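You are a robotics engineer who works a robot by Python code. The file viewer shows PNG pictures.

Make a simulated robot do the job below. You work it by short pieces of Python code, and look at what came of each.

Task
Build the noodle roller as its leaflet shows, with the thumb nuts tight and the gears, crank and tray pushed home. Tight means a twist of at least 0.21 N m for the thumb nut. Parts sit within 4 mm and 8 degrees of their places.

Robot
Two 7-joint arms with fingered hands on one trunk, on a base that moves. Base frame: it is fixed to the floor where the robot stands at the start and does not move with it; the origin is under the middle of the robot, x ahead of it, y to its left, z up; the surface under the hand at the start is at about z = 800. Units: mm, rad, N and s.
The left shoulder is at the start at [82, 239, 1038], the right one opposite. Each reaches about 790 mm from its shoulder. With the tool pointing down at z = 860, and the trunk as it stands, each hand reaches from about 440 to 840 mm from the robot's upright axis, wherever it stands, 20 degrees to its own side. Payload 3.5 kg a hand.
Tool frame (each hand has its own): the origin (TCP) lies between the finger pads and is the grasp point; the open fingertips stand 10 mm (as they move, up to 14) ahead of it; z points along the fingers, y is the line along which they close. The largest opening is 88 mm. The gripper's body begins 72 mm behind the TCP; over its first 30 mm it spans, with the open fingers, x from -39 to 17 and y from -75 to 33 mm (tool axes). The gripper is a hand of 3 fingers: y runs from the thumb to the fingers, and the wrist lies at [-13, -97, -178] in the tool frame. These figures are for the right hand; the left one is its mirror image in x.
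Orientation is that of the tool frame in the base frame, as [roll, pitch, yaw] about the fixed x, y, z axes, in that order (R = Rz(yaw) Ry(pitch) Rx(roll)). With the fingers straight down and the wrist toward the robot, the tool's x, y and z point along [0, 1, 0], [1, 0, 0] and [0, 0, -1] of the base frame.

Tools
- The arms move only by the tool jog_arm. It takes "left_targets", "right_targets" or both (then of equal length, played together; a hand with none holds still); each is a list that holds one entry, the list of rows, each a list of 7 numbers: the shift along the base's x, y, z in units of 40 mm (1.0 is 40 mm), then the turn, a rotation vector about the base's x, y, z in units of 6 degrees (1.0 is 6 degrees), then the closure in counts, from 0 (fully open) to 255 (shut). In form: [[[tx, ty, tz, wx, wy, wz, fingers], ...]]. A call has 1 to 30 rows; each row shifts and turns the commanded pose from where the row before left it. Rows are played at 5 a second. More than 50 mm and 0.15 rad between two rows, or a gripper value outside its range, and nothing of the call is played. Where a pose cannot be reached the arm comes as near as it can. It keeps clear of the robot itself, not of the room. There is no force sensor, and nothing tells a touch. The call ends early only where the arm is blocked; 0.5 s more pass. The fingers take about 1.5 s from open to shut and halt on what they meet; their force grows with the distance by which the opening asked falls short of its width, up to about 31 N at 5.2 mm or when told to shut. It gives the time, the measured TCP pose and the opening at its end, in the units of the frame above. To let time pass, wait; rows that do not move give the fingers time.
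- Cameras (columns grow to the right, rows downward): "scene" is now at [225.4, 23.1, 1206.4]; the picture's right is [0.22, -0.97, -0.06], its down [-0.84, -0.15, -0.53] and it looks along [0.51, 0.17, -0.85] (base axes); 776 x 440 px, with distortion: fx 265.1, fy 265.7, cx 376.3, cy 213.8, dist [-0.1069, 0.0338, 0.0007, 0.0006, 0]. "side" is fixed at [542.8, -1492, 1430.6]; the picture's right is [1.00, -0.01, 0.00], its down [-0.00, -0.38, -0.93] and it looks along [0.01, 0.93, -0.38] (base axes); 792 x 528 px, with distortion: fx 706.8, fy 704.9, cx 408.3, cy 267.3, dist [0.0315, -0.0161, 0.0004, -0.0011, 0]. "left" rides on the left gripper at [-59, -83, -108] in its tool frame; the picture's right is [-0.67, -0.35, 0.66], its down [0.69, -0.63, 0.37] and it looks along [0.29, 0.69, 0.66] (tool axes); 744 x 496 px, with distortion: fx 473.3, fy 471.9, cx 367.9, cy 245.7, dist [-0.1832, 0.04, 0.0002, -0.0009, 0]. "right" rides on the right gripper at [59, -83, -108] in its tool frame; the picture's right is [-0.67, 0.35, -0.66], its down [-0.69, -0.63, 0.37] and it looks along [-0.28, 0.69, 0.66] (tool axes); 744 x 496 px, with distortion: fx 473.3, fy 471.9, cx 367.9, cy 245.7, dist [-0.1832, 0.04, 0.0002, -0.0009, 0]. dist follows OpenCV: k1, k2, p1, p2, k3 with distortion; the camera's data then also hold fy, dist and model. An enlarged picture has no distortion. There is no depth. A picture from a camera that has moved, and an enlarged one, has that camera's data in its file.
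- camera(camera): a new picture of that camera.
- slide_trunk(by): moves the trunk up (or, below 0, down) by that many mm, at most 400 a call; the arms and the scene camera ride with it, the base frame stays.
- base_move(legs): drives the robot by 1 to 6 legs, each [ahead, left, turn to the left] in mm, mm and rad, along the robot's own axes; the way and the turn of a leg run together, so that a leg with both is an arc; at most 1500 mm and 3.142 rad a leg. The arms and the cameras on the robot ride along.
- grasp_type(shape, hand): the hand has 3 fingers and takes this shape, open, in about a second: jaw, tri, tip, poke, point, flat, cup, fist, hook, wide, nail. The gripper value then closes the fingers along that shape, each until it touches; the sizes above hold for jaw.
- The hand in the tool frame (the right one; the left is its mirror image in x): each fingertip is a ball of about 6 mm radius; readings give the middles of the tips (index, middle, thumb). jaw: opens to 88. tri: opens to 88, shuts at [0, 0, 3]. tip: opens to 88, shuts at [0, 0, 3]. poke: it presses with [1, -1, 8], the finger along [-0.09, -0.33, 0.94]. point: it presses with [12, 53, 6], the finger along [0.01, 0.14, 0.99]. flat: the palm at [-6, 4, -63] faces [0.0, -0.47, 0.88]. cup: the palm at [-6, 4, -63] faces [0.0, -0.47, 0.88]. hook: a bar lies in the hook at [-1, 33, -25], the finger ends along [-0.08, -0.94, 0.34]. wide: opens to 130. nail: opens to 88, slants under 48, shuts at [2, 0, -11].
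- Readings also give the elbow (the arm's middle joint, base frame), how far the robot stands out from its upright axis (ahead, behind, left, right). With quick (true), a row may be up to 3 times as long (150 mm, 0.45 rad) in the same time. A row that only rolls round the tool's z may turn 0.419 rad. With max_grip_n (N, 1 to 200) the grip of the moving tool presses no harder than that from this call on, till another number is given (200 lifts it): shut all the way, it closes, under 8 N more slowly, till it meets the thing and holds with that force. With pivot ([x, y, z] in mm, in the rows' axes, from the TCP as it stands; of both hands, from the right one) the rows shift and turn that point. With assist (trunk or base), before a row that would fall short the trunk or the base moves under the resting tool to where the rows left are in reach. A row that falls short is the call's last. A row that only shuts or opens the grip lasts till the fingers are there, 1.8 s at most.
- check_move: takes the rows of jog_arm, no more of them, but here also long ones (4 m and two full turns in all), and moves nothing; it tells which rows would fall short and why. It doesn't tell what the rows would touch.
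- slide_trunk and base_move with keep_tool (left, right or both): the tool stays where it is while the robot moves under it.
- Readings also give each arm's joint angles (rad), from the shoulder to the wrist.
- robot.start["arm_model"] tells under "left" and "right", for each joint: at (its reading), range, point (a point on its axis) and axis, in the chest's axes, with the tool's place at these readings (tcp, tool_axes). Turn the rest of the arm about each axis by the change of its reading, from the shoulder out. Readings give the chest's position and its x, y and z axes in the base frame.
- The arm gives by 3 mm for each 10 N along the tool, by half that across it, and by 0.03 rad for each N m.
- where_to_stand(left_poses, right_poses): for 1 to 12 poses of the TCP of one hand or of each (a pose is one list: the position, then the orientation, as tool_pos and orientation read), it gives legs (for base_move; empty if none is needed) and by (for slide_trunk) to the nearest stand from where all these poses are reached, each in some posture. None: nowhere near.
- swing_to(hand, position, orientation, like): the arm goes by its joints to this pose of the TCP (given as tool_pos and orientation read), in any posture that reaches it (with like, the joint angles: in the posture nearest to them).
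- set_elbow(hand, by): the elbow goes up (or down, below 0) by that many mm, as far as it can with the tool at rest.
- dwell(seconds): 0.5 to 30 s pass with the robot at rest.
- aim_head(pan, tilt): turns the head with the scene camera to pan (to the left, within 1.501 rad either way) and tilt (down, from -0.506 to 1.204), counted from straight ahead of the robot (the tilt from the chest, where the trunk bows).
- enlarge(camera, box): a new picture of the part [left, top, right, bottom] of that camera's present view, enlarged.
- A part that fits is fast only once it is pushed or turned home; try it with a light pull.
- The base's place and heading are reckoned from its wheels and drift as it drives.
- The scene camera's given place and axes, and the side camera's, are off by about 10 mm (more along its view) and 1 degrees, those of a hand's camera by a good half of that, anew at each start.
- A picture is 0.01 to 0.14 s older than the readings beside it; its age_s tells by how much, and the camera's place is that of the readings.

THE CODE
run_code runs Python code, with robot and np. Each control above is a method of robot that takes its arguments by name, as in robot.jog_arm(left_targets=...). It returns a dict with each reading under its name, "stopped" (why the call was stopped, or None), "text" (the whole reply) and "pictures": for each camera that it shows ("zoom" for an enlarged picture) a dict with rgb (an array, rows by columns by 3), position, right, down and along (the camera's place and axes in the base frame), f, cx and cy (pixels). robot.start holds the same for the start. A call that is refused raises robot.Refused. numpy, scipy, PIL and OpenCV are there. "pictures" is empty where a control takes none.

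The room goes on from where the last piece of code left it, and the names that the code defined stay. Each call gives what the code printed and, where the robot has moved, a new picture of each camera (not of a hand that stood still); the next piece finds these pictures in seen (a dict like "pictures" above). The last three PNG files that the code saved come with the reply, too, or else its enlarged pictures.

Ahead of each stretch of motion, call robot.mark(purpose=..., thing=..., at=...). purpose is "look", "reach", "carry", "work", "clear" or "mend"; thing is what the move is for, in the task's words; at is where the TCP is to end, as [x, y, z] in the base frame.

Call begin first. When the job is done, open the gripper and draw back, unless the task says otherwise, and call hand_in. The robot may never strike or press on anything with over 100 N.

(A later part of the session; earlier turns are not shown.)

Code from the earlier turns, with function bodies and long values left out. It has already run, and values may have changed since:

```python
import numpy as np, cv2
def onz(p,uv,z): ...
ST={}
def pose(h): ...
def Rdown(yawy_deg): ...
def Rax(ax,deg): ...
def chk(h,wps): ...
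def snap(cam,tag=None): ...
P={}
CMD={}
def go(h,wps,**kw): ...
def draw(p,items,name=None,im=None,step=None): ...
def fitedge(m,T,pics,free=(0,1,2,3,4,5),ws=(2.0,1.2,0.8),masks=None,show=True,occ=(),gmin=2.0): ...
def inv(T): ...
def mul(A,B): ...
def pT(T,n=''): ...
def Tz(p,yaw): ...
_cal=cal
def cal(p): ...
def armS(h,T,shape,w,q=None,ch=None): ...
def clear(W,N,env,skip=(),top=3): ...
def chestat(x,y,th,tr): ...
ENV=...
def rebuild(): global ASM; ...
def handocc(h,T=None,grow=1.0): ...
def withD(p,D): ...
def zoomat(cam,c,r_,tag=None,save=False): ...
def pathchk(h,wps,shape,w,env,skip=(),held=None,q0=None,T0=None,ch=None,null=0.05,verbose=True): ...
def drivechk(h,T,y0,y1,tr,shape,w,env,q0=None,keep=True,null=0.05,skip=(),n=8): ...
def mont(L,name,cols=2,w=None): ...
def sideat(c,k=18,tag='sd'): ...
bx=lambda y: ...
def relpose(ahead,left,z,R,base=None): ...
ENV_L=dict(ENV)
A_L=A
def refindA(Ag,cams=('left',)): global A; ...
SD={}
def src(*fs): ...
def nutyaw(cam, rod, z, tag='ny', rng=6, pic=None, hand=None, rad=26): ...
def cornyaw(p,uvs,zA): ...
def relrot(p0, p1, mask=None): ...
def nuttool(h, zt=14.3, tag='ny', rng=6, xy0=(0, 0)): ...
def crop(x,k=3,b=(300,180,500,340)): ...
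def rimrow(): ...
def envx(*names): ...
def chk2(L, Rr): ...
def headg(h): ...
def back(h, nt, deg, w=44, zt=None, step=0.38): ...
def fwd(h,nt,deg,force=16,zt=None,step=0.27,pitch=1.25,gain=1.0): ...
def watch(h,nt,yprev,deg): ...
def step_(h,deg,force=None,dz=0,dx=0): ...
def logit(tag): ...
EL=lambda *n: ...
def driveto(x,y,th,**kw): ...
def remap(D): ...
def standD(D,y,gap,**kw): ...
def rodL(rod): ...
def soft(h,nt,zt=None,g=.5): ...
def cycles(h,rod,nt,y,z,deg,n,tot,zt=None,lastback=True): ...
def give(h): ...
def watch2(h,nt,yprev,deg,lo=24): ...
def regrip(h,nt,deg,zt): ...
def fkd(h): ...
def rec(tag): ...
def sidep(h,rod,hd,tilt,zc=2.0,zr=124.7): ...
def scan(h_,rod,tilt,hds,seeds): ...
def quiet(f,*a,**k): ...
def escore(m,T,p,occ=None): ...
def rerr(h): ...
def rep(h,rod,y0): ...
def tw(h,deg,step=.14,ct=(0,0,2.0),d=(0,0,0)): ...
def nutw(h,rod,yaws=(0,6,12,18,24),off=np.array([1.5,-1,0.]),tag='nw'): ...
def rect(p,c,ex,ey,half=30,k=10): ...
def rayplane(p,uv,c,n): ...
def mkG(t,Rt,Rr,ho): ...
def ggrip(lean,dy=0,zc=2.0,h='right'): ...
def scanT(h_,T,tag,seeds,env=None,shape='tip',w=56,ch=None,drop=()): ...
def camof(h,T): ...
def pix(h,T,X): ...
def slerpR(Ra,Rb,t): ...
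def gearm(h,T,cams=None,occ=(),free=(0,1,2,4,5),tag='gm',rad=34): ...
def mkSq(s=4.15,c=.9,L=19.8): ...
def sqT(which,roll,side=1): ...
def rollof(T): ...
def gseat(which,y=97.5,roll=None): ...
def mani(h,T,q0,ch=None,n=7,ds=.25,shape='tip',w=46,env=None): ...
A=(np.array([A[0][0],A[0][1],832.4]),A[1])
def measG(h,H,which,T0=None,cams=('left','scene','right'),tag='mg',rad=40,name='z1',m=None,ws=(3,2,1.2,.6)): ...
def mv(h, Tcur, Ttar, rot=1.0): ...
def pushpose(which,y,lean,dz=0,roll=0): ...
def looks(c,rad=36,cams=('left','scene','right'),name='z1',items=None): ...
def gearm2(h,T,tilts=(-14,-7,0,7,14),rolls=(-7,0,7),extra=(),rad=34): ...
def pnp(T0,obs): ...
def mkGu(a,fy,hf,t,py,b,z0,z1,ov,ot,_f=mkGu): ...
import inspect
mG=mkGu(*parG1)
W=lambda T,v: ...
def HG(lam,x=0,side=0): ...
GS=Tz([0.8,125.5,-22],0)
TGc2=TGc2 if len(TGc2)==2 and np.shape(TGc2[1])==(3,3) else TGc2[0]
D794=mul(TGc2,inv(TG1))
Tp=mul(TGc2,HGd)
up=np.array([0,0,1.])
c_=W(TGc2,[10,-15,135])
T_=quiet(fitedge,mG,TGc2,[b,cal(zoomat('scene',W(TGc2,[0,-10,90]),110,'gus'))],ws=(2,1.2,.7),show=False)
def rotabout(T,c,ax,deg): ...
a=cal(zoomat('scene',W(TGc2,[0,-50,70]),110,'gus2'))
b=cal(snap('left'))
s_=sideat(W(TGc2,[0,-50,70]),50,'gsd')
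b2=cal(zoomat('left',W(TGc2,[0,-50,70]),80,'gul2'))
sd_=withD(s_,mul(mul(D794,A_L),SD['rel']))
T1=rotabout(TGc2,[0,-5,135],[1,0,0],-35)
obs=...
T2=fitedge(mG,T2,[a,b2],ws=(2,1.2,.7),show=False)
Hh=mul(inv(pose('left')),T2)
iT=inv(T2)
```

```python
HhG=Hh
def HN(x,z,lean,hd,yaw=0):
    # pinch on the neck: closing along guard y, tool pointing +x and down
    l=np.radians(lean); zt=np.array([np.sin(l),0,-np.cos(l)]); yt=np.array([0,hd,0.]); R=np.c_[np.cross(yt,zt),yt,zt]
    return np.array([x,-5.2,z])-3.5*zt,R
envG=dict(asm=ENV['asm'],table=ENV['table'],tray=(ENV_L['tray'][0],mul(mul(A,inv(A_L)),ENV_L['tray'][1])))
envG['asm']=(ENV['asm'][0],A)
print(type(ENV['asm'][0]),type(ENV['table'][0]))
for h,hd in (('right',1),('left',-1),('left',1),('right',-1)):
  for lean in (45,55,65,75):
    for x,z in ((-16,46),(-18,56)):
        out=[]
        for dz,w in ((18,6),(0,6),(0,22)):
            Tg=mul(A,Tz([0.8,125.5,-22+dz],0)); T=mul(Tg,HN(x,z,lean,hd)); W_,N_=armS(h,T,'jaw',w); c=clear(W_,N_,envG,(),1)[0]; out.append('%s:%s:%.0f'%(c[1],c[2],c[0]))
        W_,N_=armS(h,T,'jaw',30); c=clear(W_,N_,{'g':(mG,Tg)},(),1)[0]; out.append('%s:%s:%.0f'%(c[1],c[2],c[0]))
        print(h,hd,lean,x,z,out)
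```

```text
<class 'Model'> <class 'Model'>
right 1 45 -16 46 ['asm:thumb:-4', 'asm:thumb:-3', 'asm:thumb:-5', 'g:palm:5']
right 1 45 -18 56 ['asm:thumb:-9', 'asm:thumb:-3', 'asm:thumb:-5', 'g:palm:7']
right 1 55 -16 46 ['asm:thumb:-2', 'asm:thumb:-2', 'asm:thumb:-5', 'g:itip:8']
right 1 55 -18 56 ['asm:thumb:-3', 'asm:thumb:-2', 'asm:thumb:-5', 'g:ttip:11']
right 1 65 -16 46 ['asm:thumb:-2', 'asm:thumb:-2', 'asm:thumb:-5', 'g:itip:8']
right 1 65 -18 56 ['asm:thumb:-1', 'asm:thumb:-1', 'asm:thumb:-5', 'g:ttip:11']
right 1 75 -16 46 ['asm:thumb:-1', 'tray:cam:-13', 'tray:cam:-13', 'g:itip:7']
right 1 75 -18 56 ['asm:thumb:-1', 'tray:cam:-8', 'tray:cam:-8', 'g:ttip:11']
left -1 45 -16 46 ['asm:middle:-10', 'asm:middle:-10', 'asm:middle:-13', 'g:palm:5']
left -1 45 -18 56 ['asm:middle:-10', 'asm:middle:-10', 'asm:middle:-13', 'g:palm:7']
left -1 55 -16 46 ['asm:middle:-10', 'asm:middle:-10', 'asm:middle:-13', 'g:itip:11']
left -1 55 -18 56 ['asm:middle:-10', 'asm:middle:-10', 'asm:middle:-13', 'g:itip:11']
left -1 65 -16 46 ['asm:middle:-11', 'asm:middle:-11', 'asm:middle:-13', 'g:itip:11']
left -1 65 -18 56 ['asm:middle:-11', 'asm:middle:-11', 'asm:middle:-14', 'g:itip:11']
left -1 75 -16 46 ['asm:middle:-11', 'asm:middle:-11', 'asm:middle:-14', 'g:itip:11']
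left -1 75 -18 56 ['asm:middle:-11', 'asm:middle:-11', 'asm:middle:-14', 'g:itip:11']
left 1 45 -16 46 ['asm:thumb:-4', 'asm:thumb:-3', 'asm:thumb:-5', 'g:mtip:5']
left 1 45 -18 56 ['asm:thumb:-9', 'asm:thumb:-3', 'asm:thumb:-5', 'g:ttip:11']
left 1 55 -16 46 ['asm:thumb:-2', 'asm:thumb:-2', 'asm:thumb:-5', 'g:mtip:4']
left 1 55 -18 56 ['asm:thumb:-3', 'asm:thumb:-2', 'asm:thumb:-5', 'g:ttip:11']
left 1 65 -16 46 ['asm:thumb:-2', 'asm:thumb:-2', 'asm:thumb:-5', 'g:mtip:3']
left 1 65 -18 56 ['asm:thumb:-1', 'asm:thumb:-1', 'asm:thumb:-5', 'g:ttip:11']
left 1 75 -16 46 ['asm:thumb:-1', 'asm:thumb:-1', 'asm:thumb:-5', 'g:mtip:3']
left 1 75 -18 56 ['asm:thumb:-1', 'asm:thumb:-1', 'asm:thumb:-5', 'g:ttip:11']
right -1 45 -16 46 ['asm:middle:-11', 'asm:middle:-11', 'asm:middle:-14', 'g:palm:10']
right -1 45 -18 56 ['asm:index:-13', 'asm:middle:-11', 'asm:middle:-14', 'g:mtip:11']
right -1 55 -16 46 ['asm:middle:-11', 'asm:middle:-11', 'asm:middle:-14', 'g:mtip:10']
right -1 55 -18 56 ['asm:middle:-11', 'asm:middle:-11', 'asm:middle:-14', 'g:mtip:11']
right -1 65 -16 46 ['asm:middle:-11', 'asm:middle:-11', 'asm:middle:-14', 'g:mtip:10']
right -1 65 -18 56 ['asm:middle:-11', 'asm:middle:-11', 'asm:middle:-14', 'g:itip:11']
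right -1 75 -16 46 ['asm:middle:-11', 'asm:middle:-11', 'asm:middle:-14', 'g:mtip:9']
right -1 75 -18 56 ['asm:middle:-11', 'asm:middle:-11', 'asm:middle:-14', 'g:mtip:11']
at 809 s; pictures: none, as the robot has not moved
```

```python
def HF(lean,y=2.0,z=22.0):
    l=np.radians(lean); zt=np.array([0,-np.sin(l),-np.cos(l)]); yt=np.array([1,0,0.]); R=np.c_[np.cross(yt,zt),yt,zt]
    return np.array([0,y,z])-3.5*zt,R
for lean in (30,35,40,45):
    out=[]
    for dz,w in ((18,60),(3,60),(3,76)):
        Tg=mul(A,Tz([0.8,125.5,-22+dz],0)); T=mul(Tg,HF(lean)); W_,N_=armS('left',T,'jaw',w); c=clear(W_,N_,envG,(),1)[0]; out.append('%s:%s:%.0f'%(c[1],c[2],c[0]))
    keep=np.array(['tip' not in n for n in N_]); c=clear(W_[keep],N_[keep],{'g':(mG,Tg)},(),1); out.append(c)
    keep=np.array([n in ('cam','cable','palm','ring') for n in N_]); c=clear(W_[keep],N_[keep],{'g':(mG,Tg)},(),1); out.append(c)
    print(lean,out,[W(HF(lean),t).round(1) for t in ([-5,36,3.5],[9,36,3.5],[0,-36,3])])
sc=cal(snap('scene'))
for u in ((440,184),(372,134),(365,200),(415,252),(455,285)): print(u,onz(sc,u,801).round())
q0=ST['left_joint angles']
for pos in ((520,405),(560,400)):
  for psi in (-5,15,35):
    Tg=Tz([pos[0],pos[1],801],psi)
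    scanT('left',mul(Tg,inv(HhG)),'%s psi %d top'%(pos,psi),[q0],envx('guard'),'jaw',60)
    scanT('left',mul(Tg,HF(38)),'%s psi %d foot'%(pos,psi),[q0],envx('guard','table'),'jaw',76)
```

```text
30 ['asm:mtip:16', 'asm:mtip:1', 'asm:mtip:1', [(10.2, 'g', 'index')], [(22.8, 'g', 'cam')]] [array([36. , -2.3, 24.5]), array([36. ,  9.8, 17.5]), array([-36. ,   2.2,  22.4])]
35 ['asm:mtip:15', 'asm:mtip:0', 'asm:mtip:0', [(10.1, 'g', 'index')], [(26.9, 'g', 'cam')]] [array([36. , -2.1, 24.9]), array([36. ,  9.4, 16.8]), array([-36. ,   2.3,  22.4])]
40 ['asm:mtip:15', 'asm:mtip:-0', 'asm:mtip:-0', [(10.0, 'g', 'index')], [(33.2, 'g', 'cam')]] [array([36. , -1.8, 25.2]), array([36. ,  8.9, 16.2]), array([-36. ,   2.3,  22.4])]
45 ['asm:mtip:14', 'asm:mtip:-1', 'asm:mtip:-1', [(9.8, 'g', 'index')], [(41.0, 'g', 'cam')]] [array([36. , -1.5, 25.5]), array([36. ,  8.4, 15.6]), array([-36. ,   2.4,  22.4])]
(440, 184) [488. 307. 801.]
(372, 134) [589. 452. 801.]
(365, 200) [432. 441. 801.]
(415, 252) [348. 342. 801.]
(455, 285) [303. 274. 801.]
(520, 405) psi -5 top m0.44 [ 1.9  0.3 -1.   0.9  2.4 -2.2  0.2] el [ 377.  584. 1080.] posts:upper:62 spindle:upper:93 leaflet:cam:97
(520, 405) psi -5 foot m0.58 [ 1.2  0.8 -1.   1.9  1.1 -0.9  1.7] el [288. 784. 952.] spindle:forearm:2 cradle:middle:16 posts:forearm:43
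(520, 405) psi 15 top m0.51 [ 1.8  0.4 -1.   1.   2.4 -2.1  0.5] el [ 377.  608. 1077.] posts:upper:60 spindle:upper:89 leaflet:cam:91
(520, 405) psi 15 foot m0.46 [ 1.1  0.7 -0.9  2.   0.8 -1.4  2.2] el [276. 754. 896.] spindle:forearm:-35 posts:forearm:3 cradle:middle:5
(520, 405) psi 35 top m0.57 [ 1.8  0.5 -1.1  1.1  2.3 -2.   0.8] el [ 374.  637. 1076.] posts:upper:62 leaflet:cam:87 spindle:upper:89
(520, 405) psi 35 foot m0.46 [ 0.8  0.3 -0.7  2.1  0.6 -2.   2.3] el [243. 665. 815.] spindle:forearm:-65 posts:forearm:-54 cradle:mtip:10
(560, 400) psi -5 top X
(560, 400) psi -5 foot m0.76 [ 1.3  0.8 -1.1  1.8  1.2 -0.9  1.5] el [306. 764. 958.] spindle:upper:9 cradle:middle:30 asm:forearm:37
(560, 400) psi 15 top m0.42 [ 1.9  0.1 -0.8  0.5  2.1 -2.2  0.3] el [ 370.  535. 1084.] posts:upper:64 spindle:upper:100 table:mtip:106
(560, 400) psi 15 foot m0.63 [ 1.1  0.6 -0.9  1.9  0.9 -1.3  2.1] el [296. 742. 913.] spindle:upper:-29 cradle:middle:17 posts:forearm:24
(560, 400) psi 35 top m0.67 [ 1.8  0.3 -0.9  0.7  2.2 -2.1  0.7] el [ 377.  582. 1074.] posts:upper:58 spindle:upper:89 cradle:mtip:101
(560, 400) psi 35 foot m0.61 [ 1.   0.3 -0.7  1.9  0.7 -1.8  2.3] el [271. 668. 840.] spindle:upper:-79 posts:forearm:-32 cradle:middle:3
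at 811 s; pictures: none, as the robot has not moved
```

```python
def sph(m,r=4,step=9):
    out=[]
    for b in m.boxes:
        g=[np.linspace(b[2*i]+min(r,(b[2*i+1]-b[2*i])/2),b[2*i+1]-min(r,(b[2*i+1]-b[2*i])/2),max(1,int((b[2*i+1]-b[2*i])/step))+(1 if b[2*i+1]-b[2*i]>2*r else 0)) for i in range(3)]
        out+=[[x,y,z,r] for x in g[0] for y in g[1] for z in g[2]]
    return np.array(out)
SG=sph(mG); print(len(SG))
th=np.degrees(ST['robot x, y, heading'][2])
pL,RL=CMD['left']
Tgc=(np.zeros(3),Tz([0,0,0],th+12)[1]); Rc=mul(Tgc,inv(HhG))[1]
TLc=relpose(545,150,1145,Rc)
wL=[dict(p=pL+[-8,0,30],v=10),dict(p=pL+[-25,35,110],R=slerpR(RL,Rc,.3),v=25,w=.09),dict(p=TLc[0],R=TLc[1],v=25,w=.1)]
qq,_=pathchk('left',wL,'jaw',12,envx('guard'),held=(SG,HhG))
print(quiet(chk,'left',wL)['text'][:200])
drivechk('left',mul(inv(D794),TLc),355,800,16,'jaw',12,EL('guard'),q0=qq,keep=False,n=4)
TGt=mul(A_L,Tz([0,180,-31.4],0))
for y in (740,800,860):
    ch=chestat(bx(y)-10,y,0.08,16)
    scanT('left',mul(TGt,inv(HhG)),'y %d top'%y,[qq],EL('guard'),'jaw',60,ch)
    scanT('left',mul(TGt,HF(35)),'y %d foot'%y,[qq],EL('guard'),'jaw',76,ch)
    scanT('left',mul(mul(A_L,GS),HF(35)),'y %d slot'%y,[qq],EL('guard'),'jaw',76,ch)
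```

```text
258
  wp 0 [631. 300. 974.] (33.5, 'leaflet', 'cam') (28.9, 'table', 'part') m 0.69 e 0 [ 1.96  0.3  -1.2   1.16  1.45 -1.5   1.47] [ 374.  577. 1106.]
  wp 1 [ 614.  335. 1054.] (47.7, 'leaflet', 'cam') (53.7, 'table', 'part') m 0.71 e 0 [ 2.06  0.34 -1.02  0.96  1.86 -1.72  1.03] [ 367.  582. 1144.]
  wp 2 [ 508.  584. 1145.] (95.7, 'posts', 'upper') (89.8, 'leaflet', 'part') m 0.02 e 82 [ 2.26  0.87 -1.34  0.95  2.84 -2.55  0.66] [ 310.  710. 1224.]
left hand would fall short: row 5 (row 5: joint 5 at its end (1 is at the shoulder); short by 42.0 mm and 0.122 rad; the last pose is in reach with the trunk moved by 50.0 mm; with assist the robot lo
  y 355 m 0.02 e 86 [ 2.29  0.91 -1.4   1.01  2.84 -2.5   0.64] [ 347.  699. 1228.] [(130.3, 'posts', 'upper'), (155.8, 'spindle', 'upper')]
  y 503 m 0.02 e 86 [ 2.29  0.91 -1.4   1.01  2.84 -2.5   0.64] [ 335.  848. 1229.] [(175.4, 'spindle', 'upper'), (203.1, 'posts', 'upper')]
  y 652 m 0.02 e 86 [ 2.29  0.91 -1.4   1.01  2.84 -2.5   0.64] [ 323.  996. 1229.] [(231.0, 'wall', 'wrist'), (233.1, 'tray', 'upper')]
  y 800 m 0.02 e 86 [ 2.29  0.91 -1.4   1.01  2.84 -2.5   0.64] [ 312. 1144. 1229.] [(231.0, 'wall', 'wrist'), (250.8, 'tray', 'upper')]
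y 740 top m0.38 [ 1.8  0.6 -1.   0.7  2.5 -2.4 -0.1] el [ 368. 1040. 1082.] wall:wrist:142 sill:ring:160 tray:upper:197
y 740 foot m0.90 [ 1.   1.1 -0.8  1.6  1.8 -0.9  0.7] el [ 234. 1223.  974.] tray:ttip:145 wall:middle:189 sill:index:276
y 740 slot m0.80 [ 1.1  1.1 -0.9  1.7  1.6 -0.8  1. ] el [ 252. 1212.  983.] tray:ttip:133 wall:middle:200 sill:index:255
y 800 top m0.47 [ 1.8  0.4 -0.9  0.6  2.4 -2.4 -0.1] el [ 369. 1044. 1080.] wall:wrist:142 sill:ring:160 tray:upper:206
y 800 foot m0.86 [ 1.2  1.  -0.9  1.6  1.6 -0.8  0.9] el [ 256. 1261.  973.] tray:ttip:145 wall:middle:189 sill:index:276
y 800 slot m0.80 [ 1.2  1.  -1.   1.7  1.5 -0.8  1.2] el [ 278. 1242.  978.] tray:ttip:133 wall:middle:200 sill:index:255
y 860 top X
y 860 foot m0.87 [ 1.2  0.9 -1.   1.6  1.5 -0.8  1.1] el [ 280. 1291.  970.] tray:ttip:145 wall:middle:189 sill:index:276
y 860 slot m0.84 [ 1.3  0.8 -1.   1.7  1.3 -0.9  1.4] el [ 301. 1264.  972.] tray:ttip:133 wall:middle:200 sill:index:255
at 813 s; pictures: scene, side
```

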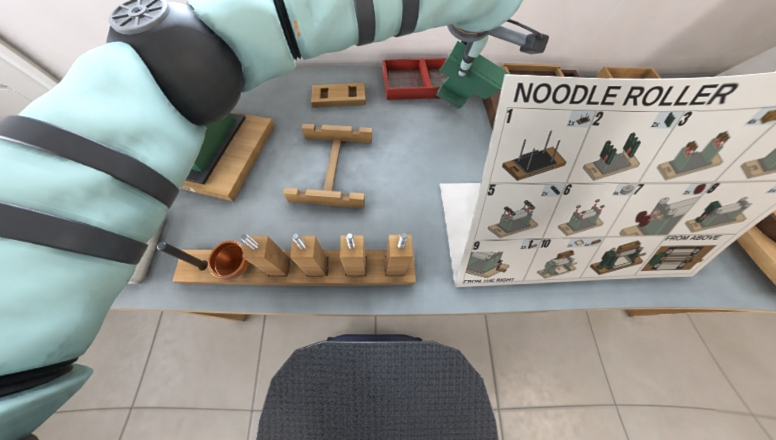

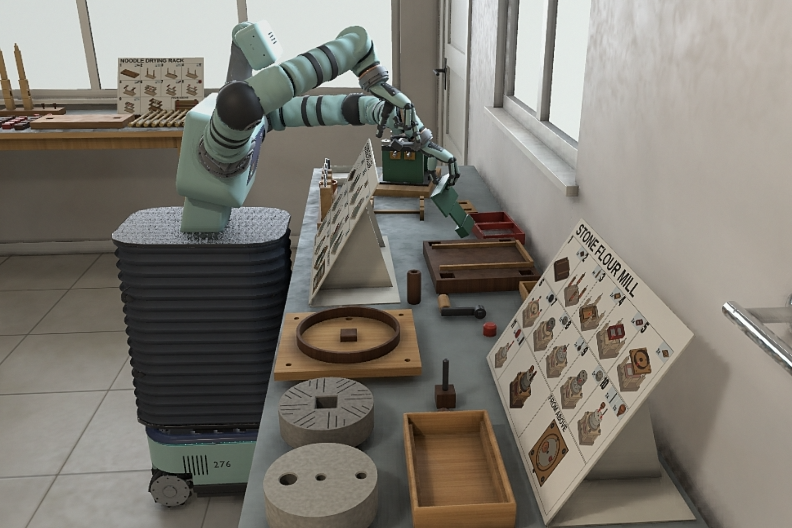

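```python
Rc=Rdown(th-40); TLc=relpose(530,190,1135,Rc)
wL=[dict(p=pL+[-8,0,30],v=10),dict(p=pL+[-25,35,110],R=slerpR(RL,Rc,.3),v=25,w=.09),dict(p=TLc[0],R=TLc[1],v=28,w=.1)]
qq,_=pathchk('left',wL,'jaw',12,envx('guard'),held=(SG,HhG))
t_=quiet(chk,'left',wL)['text']; print(t_[:100])
Tg=mul(TLc,HhG); print('lowest',(SG[:,:3]@Tg[1].T+Tg[0])[:,2].min()-4)
if 'every row' in t_[:40]:
    robot.mark(purpose='carry',thing='guard',at=W(A,[-45,180,105]).tolist())
    go('left',wL)
    b=cal(snap('left')); b2=cal(zoomat('left',W(mul(pose('left'),HhG),[0,-10,100]),90,'gul2'))
    mont([draw(b,[(mG,mul(pose('left'),HhG))]),draw(b2,[(mG,mul(pose('left'),HhG))])],'m1')
```

```text
wp 0 [631. 300. 974.] (33.5, 'leaflet', 'cam') (28.9, 'table', 'part') m 0.69 e 0 [ 1.96  0.3  -1.2   1.16  1.45 -1.5   1.47] [ 374.  577. 1106.]
  wp 1 [ 614.  335. 1054.] (44.4, 'leaflet', 'cam') (55.1, 'table', 'part') m 0.72 e 0 [ 2.03  0.44 -1.08  1.23  1.66 -1.62  1.31] [ 368.  612. 1142.]
  wp 2 [ 487.  621. 1135.] (95.3, 'posts', 'upper') (96.9, 'leaflet', 'part') m 0.51 e 0 [ 1.82  1.33 -0.78  1.73  2.35 -1.8   0.81] [ 231.  842. 1155.]
every row is in reach
left fingertips at the last pose, as now bent (base frame): [[492.0, 613.0, 11
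lowest 1000.5671628155179
left p [ 485.5  621.4 1135.2] y [ 0.856 -0.517 -0.003] z [-0.003 -0.    -1.   ] w 11.6 q [ 1.84  1.33 -0.79  1.74  2.36 -1.8   0.83] elb [ 228.  846. 1156.]
t 820.2 base [-8.5, 353.8, 0.151] chest [46.8, 362.5, 1056.8]
   left meas-cmd [-1.4  0.   0.2] [-0.02  0.19  0.19]
Traceback (most recent call last):
  File "code406", line 9, in <module>
    b=cal(snap('left')); b2=cal(zoomat('left',W(mul(pose('left'),HhG),[0,-10,100]),90,'gul2'))
  File "code54", line 11, in cal
    def cal(p): return p if p.get('fixed') else _cal(p)
                                                ~~~~^^^
TypeError: 'numpy.ndarray' object is not callable
at 820 s; pictures: scene, left, side
```

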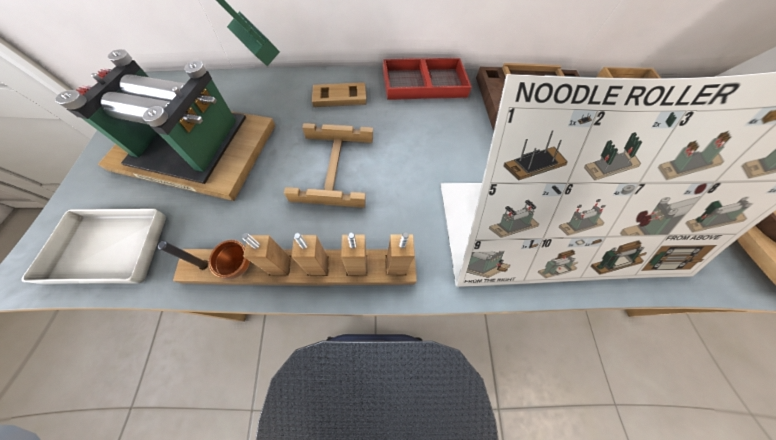

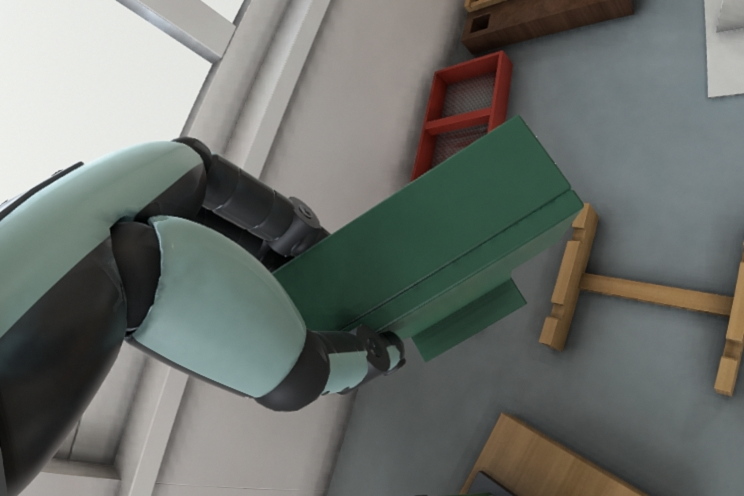

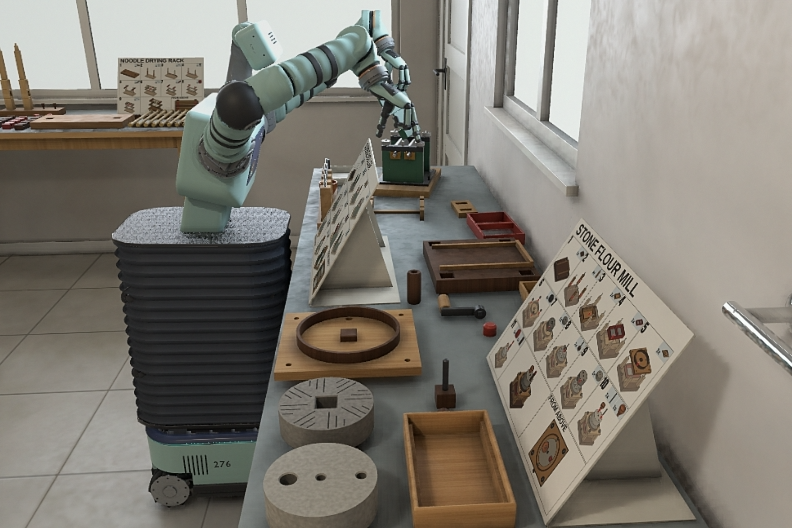

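```python
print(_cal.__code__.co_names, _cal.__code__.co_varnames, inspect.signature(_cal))
import dis
dis.dis(_cal)
```

```text
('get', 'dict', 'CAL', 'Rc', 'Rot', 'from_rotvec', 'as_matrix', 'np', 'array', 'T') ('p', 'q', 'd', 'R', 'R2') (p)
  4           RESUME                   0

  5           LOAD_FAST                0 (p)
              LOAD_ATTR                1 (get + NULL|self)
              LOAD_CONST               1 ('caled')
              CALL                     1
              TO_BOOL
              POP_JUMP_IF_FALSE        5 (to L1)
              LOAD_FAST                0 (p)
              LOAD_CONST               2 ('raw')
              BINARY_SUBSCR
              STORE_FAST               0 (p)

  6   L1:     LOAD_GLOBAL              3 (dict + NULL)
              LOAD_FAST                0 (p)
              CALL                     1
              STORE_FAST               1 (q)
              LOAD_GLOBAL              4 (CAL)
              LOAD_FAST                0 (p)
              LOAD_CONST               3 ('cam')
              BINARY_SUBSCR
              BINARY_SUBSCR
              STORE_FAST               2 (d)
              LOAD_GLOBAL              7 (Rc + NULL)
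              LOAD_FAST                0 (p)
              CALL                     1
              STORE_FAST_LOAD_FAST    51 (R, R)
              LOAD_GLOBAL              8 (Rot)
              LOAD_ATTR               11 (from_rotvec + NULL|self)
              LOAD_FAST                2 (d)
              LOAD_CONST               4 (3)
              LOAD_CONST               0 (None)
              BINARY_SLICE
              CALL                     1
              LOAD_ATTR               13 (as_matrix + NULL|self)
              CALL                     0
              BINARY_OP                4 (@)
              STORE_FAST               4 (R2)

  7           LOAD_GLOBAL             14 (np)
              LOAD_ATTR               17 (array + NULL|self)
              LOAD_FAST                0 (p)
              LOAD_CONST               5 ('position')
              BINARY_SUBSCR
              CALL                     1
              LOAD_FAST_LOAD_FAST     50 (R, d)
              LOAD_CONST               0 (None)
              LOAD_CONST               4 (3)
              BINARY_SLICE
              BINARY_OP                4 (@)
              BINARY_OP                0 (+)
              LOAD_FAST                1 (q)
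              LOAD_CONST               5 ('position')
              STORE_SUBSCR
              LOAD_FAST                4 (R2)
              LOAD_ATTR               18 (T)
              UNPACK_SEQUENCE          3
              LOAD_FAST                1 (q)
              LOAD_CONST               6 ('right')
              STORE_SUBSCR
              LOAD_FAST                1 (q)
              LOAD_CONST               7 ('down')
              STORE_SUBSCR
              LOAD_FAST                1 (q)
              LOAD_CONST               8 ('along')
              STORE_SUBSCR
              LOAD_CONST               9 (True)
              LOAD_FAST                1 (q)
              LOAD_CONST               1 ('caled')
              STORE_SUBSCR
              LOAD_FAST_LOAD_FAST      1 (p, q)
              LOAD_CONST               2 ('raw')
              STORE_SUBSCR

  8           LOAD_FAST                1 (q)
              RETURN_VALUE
at 820 s; pictures: none, as the robot has not moved
```

```python
Rc=lambda p: np.c_[p['right'],p['down'],p['along']]
import types
def usedglobals():
    U={}
    def walk(co,nm):
        for i in dis.get_instructions(co):
            if i.opname=='LOAD_GLOBAL': U.setdefault(i.argval,[set(),False]); U[i.argval][0].add(nm); U[i.argval][1]|=bool(i.arg&1)
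        for c in co.co_consts:
            if isinstance(c,types.CodeType): walk(c,nm)
    for k,v in list(globals().items()):
        if isinstance(v,types.FunctionType) and v.__globals__ is globals(): walk(v.__code__,k)
        if isinstance(v,type) and v.__module__ not in ('builtins',) and k in('Model',):
            for kk,vv in vars(v).items():
                if isinstance(vv,types.FunctionType): walk(vv.__code__,k+'.'+kk)
    return U
UG=usedglobals(); import builtins
print('broken:',{k:sorted(v[0])[:6] for k,v in UG.items() if v[1] and k in globals() and not callable(globals()[k])})
print('short names in use:',sorted(k for k in UG if len(k)<=4 and not hasattr(builtins,k)))
Tg=mul(pose('left'),HhG)
b=cal(snap('left')); b2=cal(zoomat('left',W(Tg,[0,-10,100]),90,'gul2')); sc=cal(snap('scene'))
mont([draw(b,[(mG,Tg)]),draw(b2,[(mG,Tg)])],'m1')
print('sieve front-left foot: before',onz(cal(P['guard_s']) if False else sc,(386,103),801).round(), 'now',onz(sc,(384,100),801).round())
```

```text
broken: {'up': ['insertB', 'rollsim'], 'nm': ['cycles', 'watch2']}
short names in use: ['A', 'AM', 'ASM', 'AX', 'A_L', 'BB', 'BU', 'CAL', 'CMD', 'ENV', 'F0', 'FRM', 'GR', 'Gb', 'Gr', 'HC', 'I0', 'Kd', 'LAST', 'LOG', 'MA_', 'MB_', 'MC', 'MFR', 'MG', 'MN', 'MR', 'MSQ', 'NT0', 'P', 'PI', 'RL', 'RO', 'RODS', 'RP', 'Rax', 'Rc', 'Rot', 'SD', 'SQ', 'SQX', 'ST', 'Sph', 'TC', 'TOPN', 'TW', 'Tz', 'W', 'ZOFF', 'ZR', '_HC', '_cal', 'adv', 'arc', 'armS', 'at', 'back', 'box', 'boxM', 'cal', 'camT', 'caps', 'circ', 'cnt', 'cv2', 'dis', 'draw', 'err', 'fin', 'fk', 'fkd', 'fwd', 'give', 'go', 'go2', 'h', 'ik', 'inv', 'io', 'jog', 'mont', 'mul', 'nm', 'np', 'nutw', 'nutz', 'onz', 'pT', 'pad', 'plan', 'poly', 'pose', 'proj', 'ray', 'rect', 'rerr', 'ring', 'rrel', 'slot', 'snap', 'soft', 'sync', 'tgt',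 'up', 'upd', 'wpT', 'zoom']
sieve front-left foot: before [686. 437. 801.] now [695. 443. 801.]
at 822 s; pictures: m1.png
```

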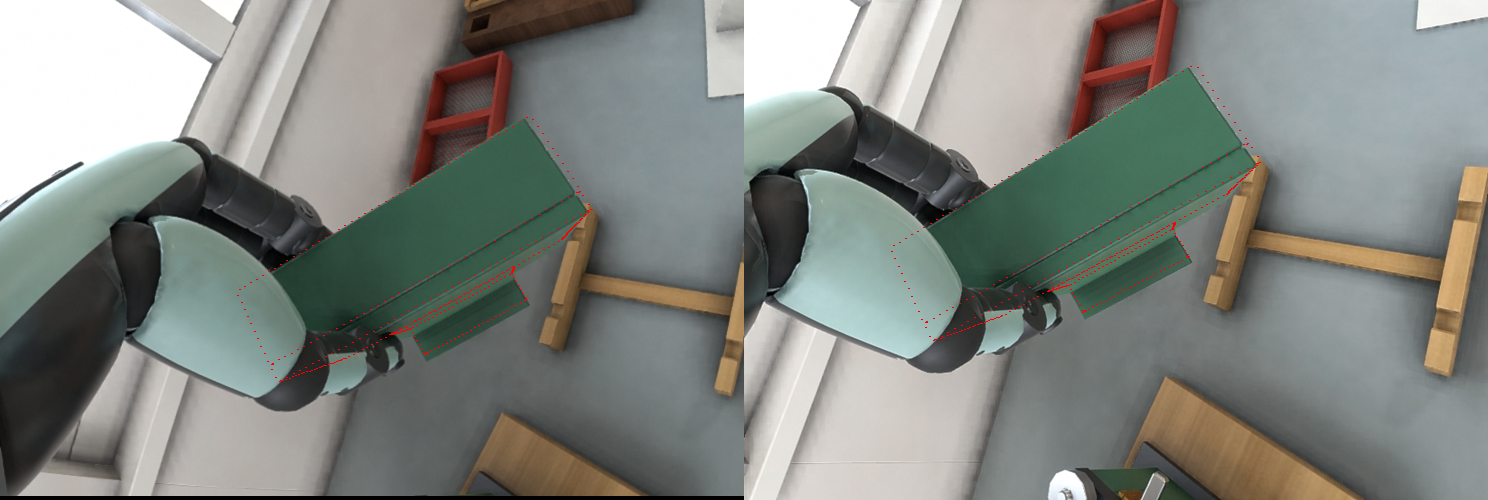

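```python
print({k:UG[k][0] for k in ('W','RL','h','up','nm','rect','slot','RP')})
standD(D794,775,30)
print(ST['robot x, y, heading'])
r_=refindA(A,cams=('left',)); pT(A)
```

```text
{'W': {'rotabout'}, 'RL': {'rollsim'}, 'h': {'rec'}, 'up': {'insertB', 'rollsim'}, 'nm': {'watch2', 'cycles'}, 'rect': {'sqroll', 'pmatch'}, 'slot': {'measB'}, 'RP': {'rollsim'}}
left p [ 435.2 1031.9 1134.6] y [ 0.853 -0.522 -0.002] z [-0.002 -0.001 -1.   ] w 11.4 q [ 1.84  1.33 -0.79  1.74  2.36 -1.8   0.83] elb [ 178. 1254. 1156.]
right p [ 490.6  461.  1120.1] y [ 0.89  -0.455 -0.001] z [-0.     0.001 -1.   ] w 80.5 q [ 2.63  1.71 -1.85  1.89 -2.31  2.   -2.6 ] elb [ 197.  310. 1210.]
t 827.2 base [-57.0, 769.8, 0.138] chest [-4.1, 774.1, 1057.4]
[-57.0, 769.8, 0.138]
coarse (np.float32(26.887897), -4, 4, 0) (np.float32(25.374939), -8, 4, -1.5)
  edges: ['rf2_s n1157 in0.62', 'rf2_left n729 in0.42']
A [499.5 819.6 832.8] rpy deg [ 0.  0. -5.]
base in the old frame [-16. 775.   0.] 0.073 gap 22
 [499.5 819.6 832.8] rpy deg [ 0.  0. -5.]
at 828 s; pictures: scene, right, left, side, z1.png
```

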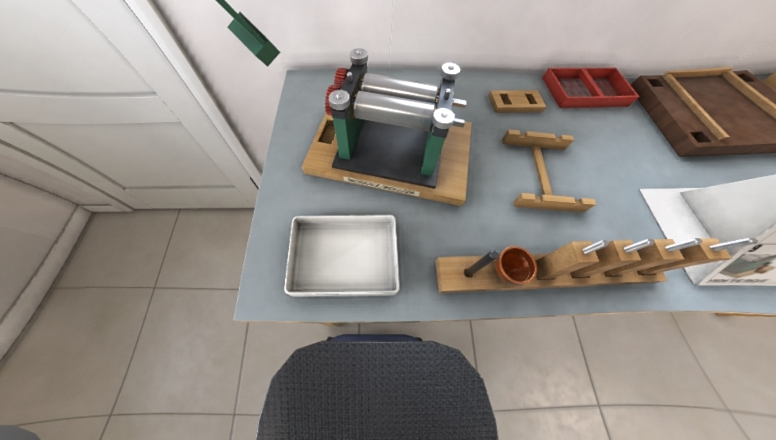

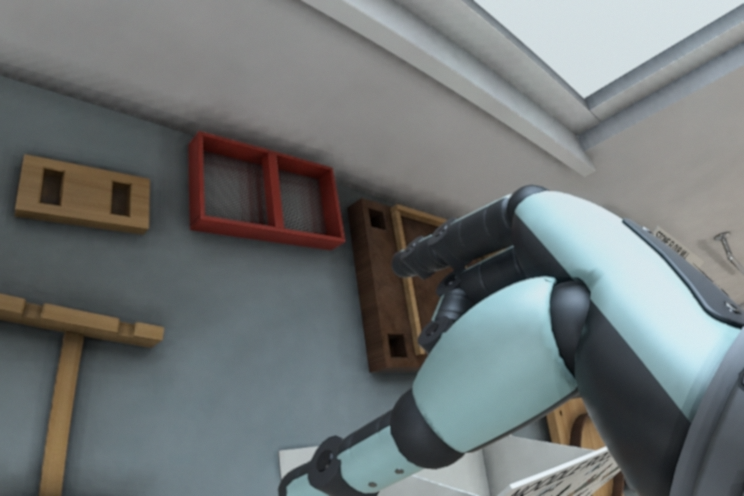

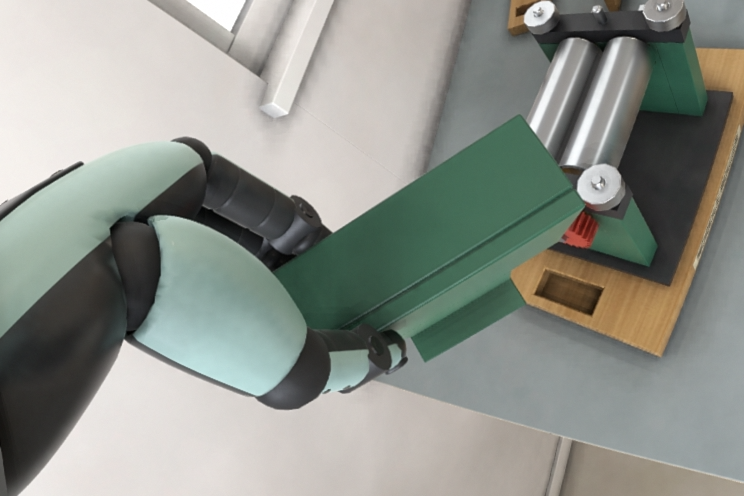

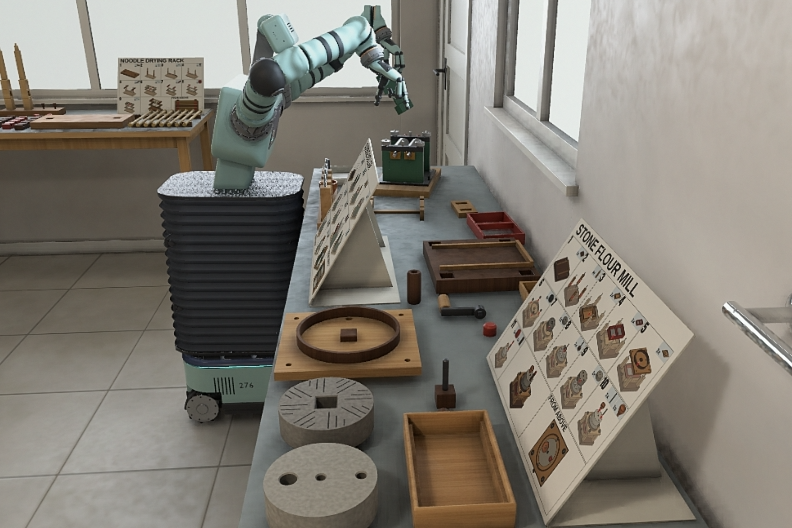

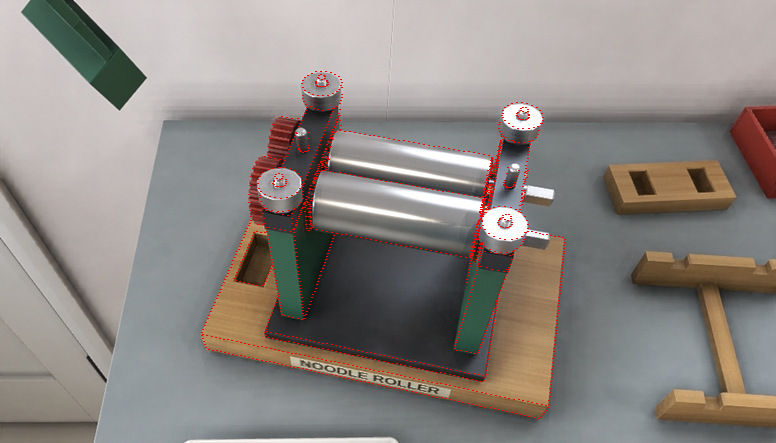

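```python
A=(np.array([A[0][0],A[0][1],832.4]),A[1]); rebuild(); remap(mul(A,inv(A_L))); iA=inv(A)
sc=cal(snap('scene'))
for u in ((287,70),(262,180),(235,320)): print(W(iA,onz(sc,u,801)).round())
def measGu(Hh,tag='gh',ws=(3,2,1.2,.7),cams=('left','scene')):
    Tg=mul(pose('left'),Hh); ps=[cal(zoomat(c,W(Tg,[0,-10,75]),95,tag+c)) for c in cams]
    T=fitedge(mG,Tg,ps,ws=ws,show=False,occ=handocc('left') if False else ()); 
    mont([draw(p,[(mG,T)]) for p in ps],'m1'); return T,ps
Tg,ps=measGu(HhG); Hh2=mul(inv(pose('left')),Tg); pT(HhG); pT(Hh2)
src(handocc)
```

```text
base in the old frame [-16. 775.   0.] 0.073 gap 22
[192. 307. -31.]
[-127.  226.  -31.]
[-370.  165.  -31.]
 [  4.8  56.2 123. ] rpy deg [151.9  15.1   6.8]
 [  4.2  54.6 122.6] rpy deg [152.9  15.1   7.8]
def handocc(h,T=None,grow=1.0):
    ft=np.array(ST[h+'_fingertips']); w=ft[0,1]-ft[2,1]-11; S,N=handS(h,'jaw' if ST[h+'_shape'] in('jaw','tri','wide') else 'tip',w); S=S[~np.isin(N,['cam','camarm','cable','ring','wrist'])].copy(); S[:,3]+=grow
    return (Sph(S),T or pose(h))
at 830 s; pictures: m1.png
```

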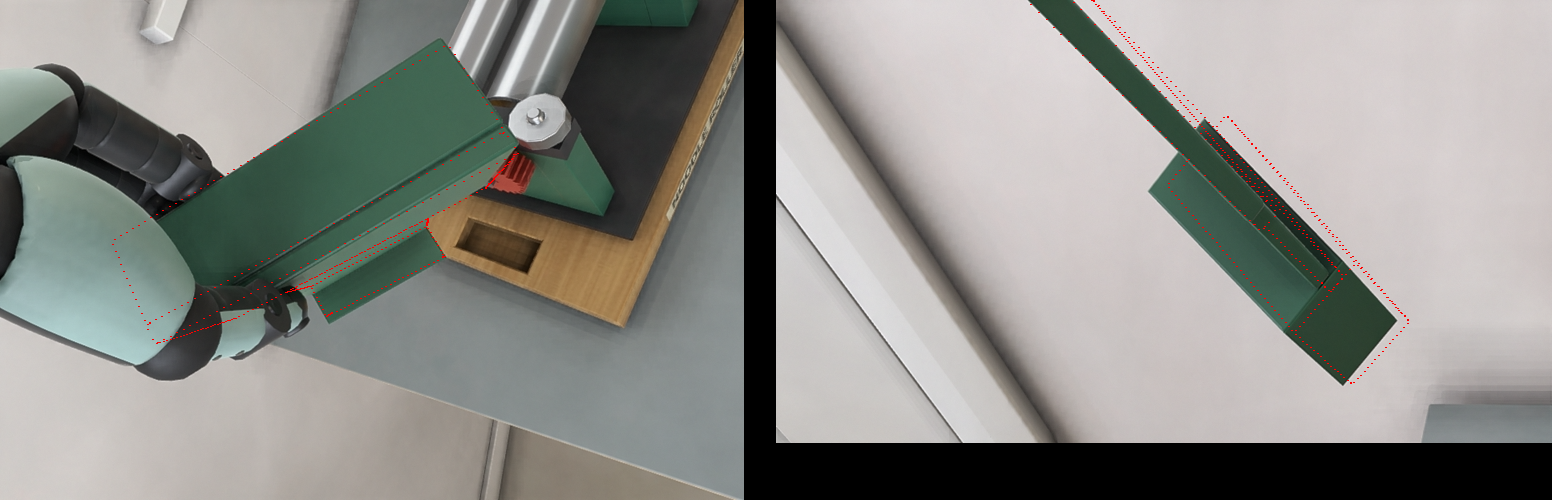

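```python
TGt=mul(A,Tz([-20,181,-31.4],0))
def raise_(T,dz): return (T[0]+np.array([0,0,dz]),T[1])
Th=mul(raise_(TGt,12),inv(Hh2)); pL,RL_=CMD['left']
wL=[dict(p=Th[0]+[-10,15,95],R=slerpR(RL_,Th[1],.75),v=25,w=.1),dict(p=Th[0],R=Th[1],v=18,w=.08)]
qq,_=pathchk('left',wL+[dict(p=Th[0]-[0,0,12])],'jaw',12,envx('guard'),held=(SG,Hh2))
t_=quiet(chk,'left',wL+[dict(p=Th[0]-[0,0,12])])['text']; print(t_[:200])
if 'every row' in t_[:40]:
    robot.mark(purpose='mend',thing='guard',at=(Th[0]-[0,0,12]).tolist())
    go('left',wL)
    Tg,ps=measGu(Hh2); Hh3=mul(inv(pose('left')),Tg); pT(Hh3); pT(mul(iA,Tg))
```

```text
wp 0 [ 505. 1007. 1040.] (102.3, 'asm', 'middle') (50.1, 'asm', 'part') m 0.23 e 0 [ 1.89  0.84 -1.01  1.08  2.63 -2.26  0.23] [ 284. 1149. 1134.]
  wp 1 [515. 992. 945.] (16.5, 'asm', 'middle') (12.1, 'table', 'part') m 0.24 e 0 [ 1.78  0.68 -1.08  0.98  2.54 -2.27  0.  ] [ 306. 1116. 1089.]
  wp 2 [515. 992. 933.] (14.6, 'asm', 'middle') (0.1, 'table', 'part') m 0.35 e 0 [ 1.76  0.68 -1.08  1.    2.51 -2.24 -0.01] [ 306. 1118. 1082.]
every row is in reach
left fingertips at the last pose, as now bent (base frame): [[510.0, 988.0, 928.0], [524.0, 990.0, 929.0], [513.0, 1005.0, 937.0]]
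left p [513.8 991.9 945.1] y [ 0.06  -0.876 -0.479] z [-0.219  0.457 -0.862] w 11.8 q [ 1.76  0.69 -1.02  1.03  2.53 -2.3   0.06] elb [ 300. 1123. 1082.]
t 835.7 base [-56.9, 769.5, 0.138] chest [-4.1, 774.4, 1057.3]
   left meas-cmd [-1.6 -0.4 -0.3] [-0.17 -0.26  0.12]
 [  6.3  55.7 119.6] rpy deg [151.1  17.2   3.7]
 [-18.  178.3 -18.1] rpy deg [-0.9 -3.9  2.7]
at 836 s; pictures: scene, left, side, m1.png
```

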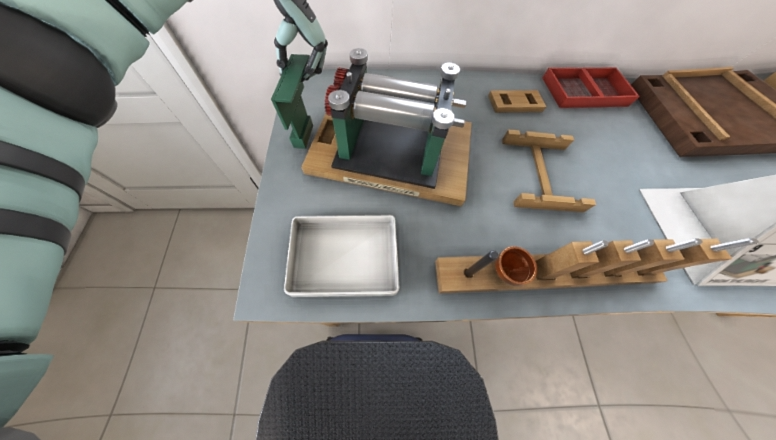

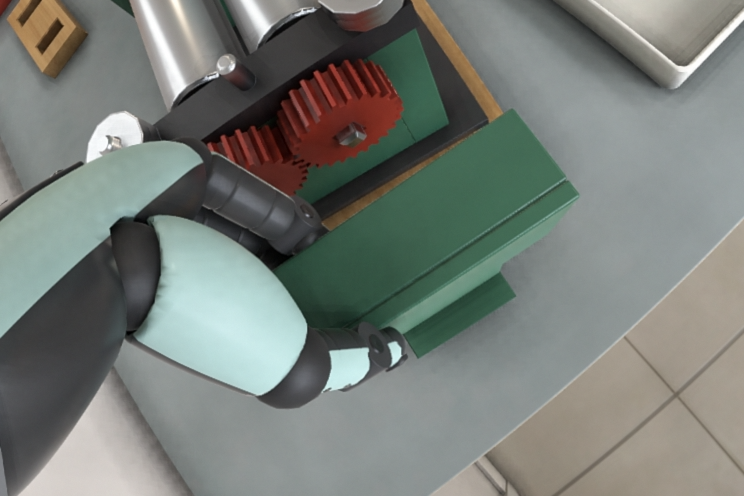

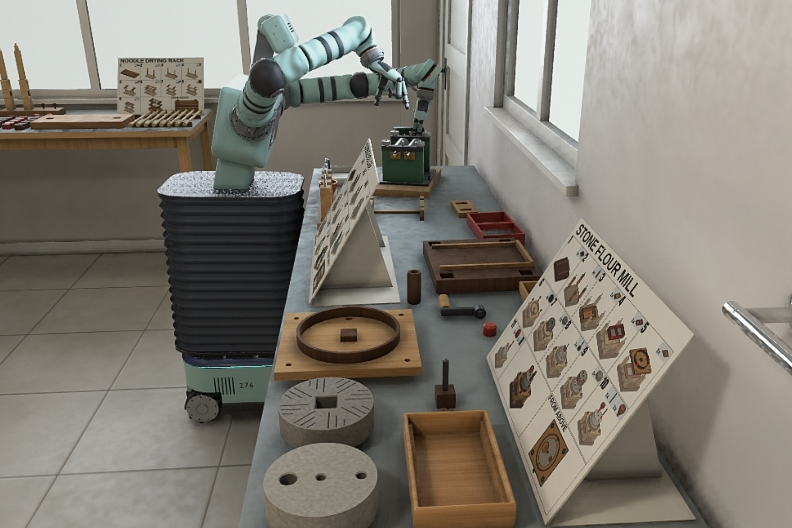

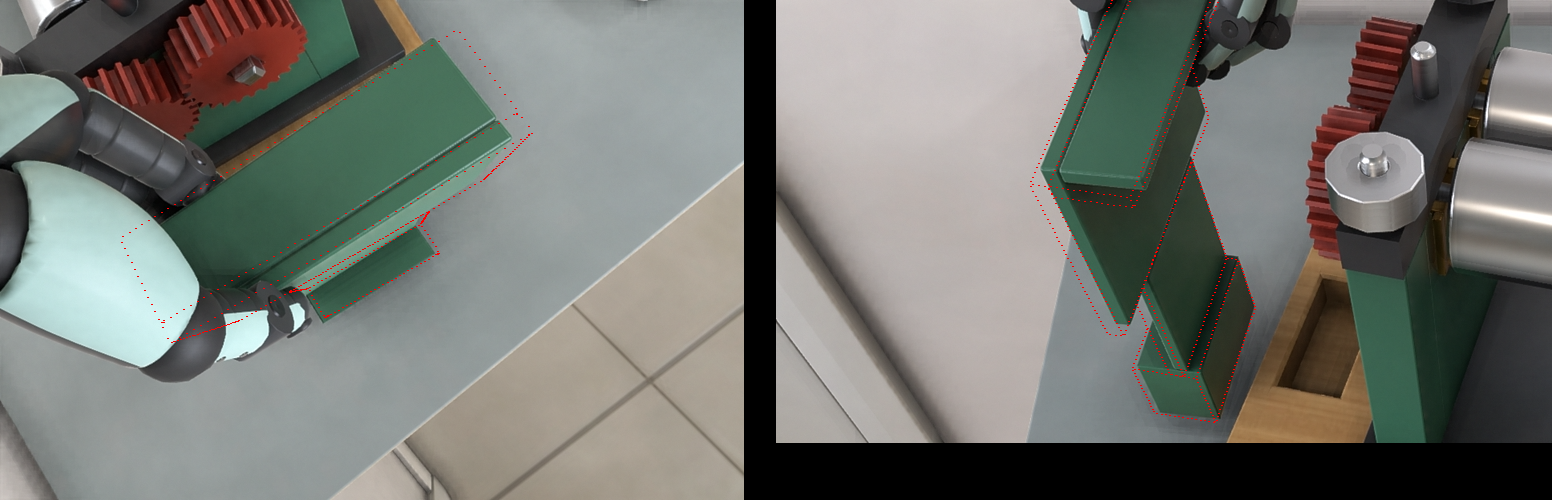

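```python
l_,s_=ps
obs=[(l_,[-51.9,-33.8,145.4],(434,39),1),(l_,[-51.9,-2.3,145.4],(512,134),1),(l_,[-29.9,13.1,28.6],(435,254),.5),(l_,[29.9,13.1,28.6],(323,322),.5),
(s_,[-51.9,-2.3,145.4],(266,169),1),(s_,[-51.9,-33.8,145.4],(370,177),1),(s_,[-51.9,-2.3,78.5],(341,324),1),(s_,[-29.9,13.1,28.6],(362,365),1),(s_,[-29.9,13.1,0],(384,412),1),(s_,[-29.9,-13.1,0],(441,417),1),(s_,[-29.9,-13.1,28.6],(424,370),1),(s_,[29.9,-13.1,28.6],(462,258),1),(s_,[29.9,-13.1,0],(478,306),1),(s_,[51.9,-8.1,78.5],(428,117),1)]
T2=pnp(Tg,obs); pT(mul(iA,T2))
T3=fitedge(mG,T2,ps,ws=(1.5,1,.6),show=False,occ=[handocc('left')]); pT(mul(iA,T3))
for p in ps: pT(mul(iA,fitedge(mG,T3,[p],ws=(1.2,.6),show=False,occ=[handocc('left')])))
mont([draw(p,[(mG,T3)]) for p in ps],'m1')
```

```text
res 4.2
 [-16.7 178.3 -18.4] rpy deg [-1.3 -2.5  5.5]
 [-16.3 178.6 -18.9] rpy deg [-1.3 -2.4  5.2]
 [-16.4 178.7 -17. ] rpy deg [-1.4 -2.6  5.2]
 [-16.7 178.2 -18.4] rpy deg [-1.3 -2.5  5.4]
at 836 s; pictures: m1.png
```

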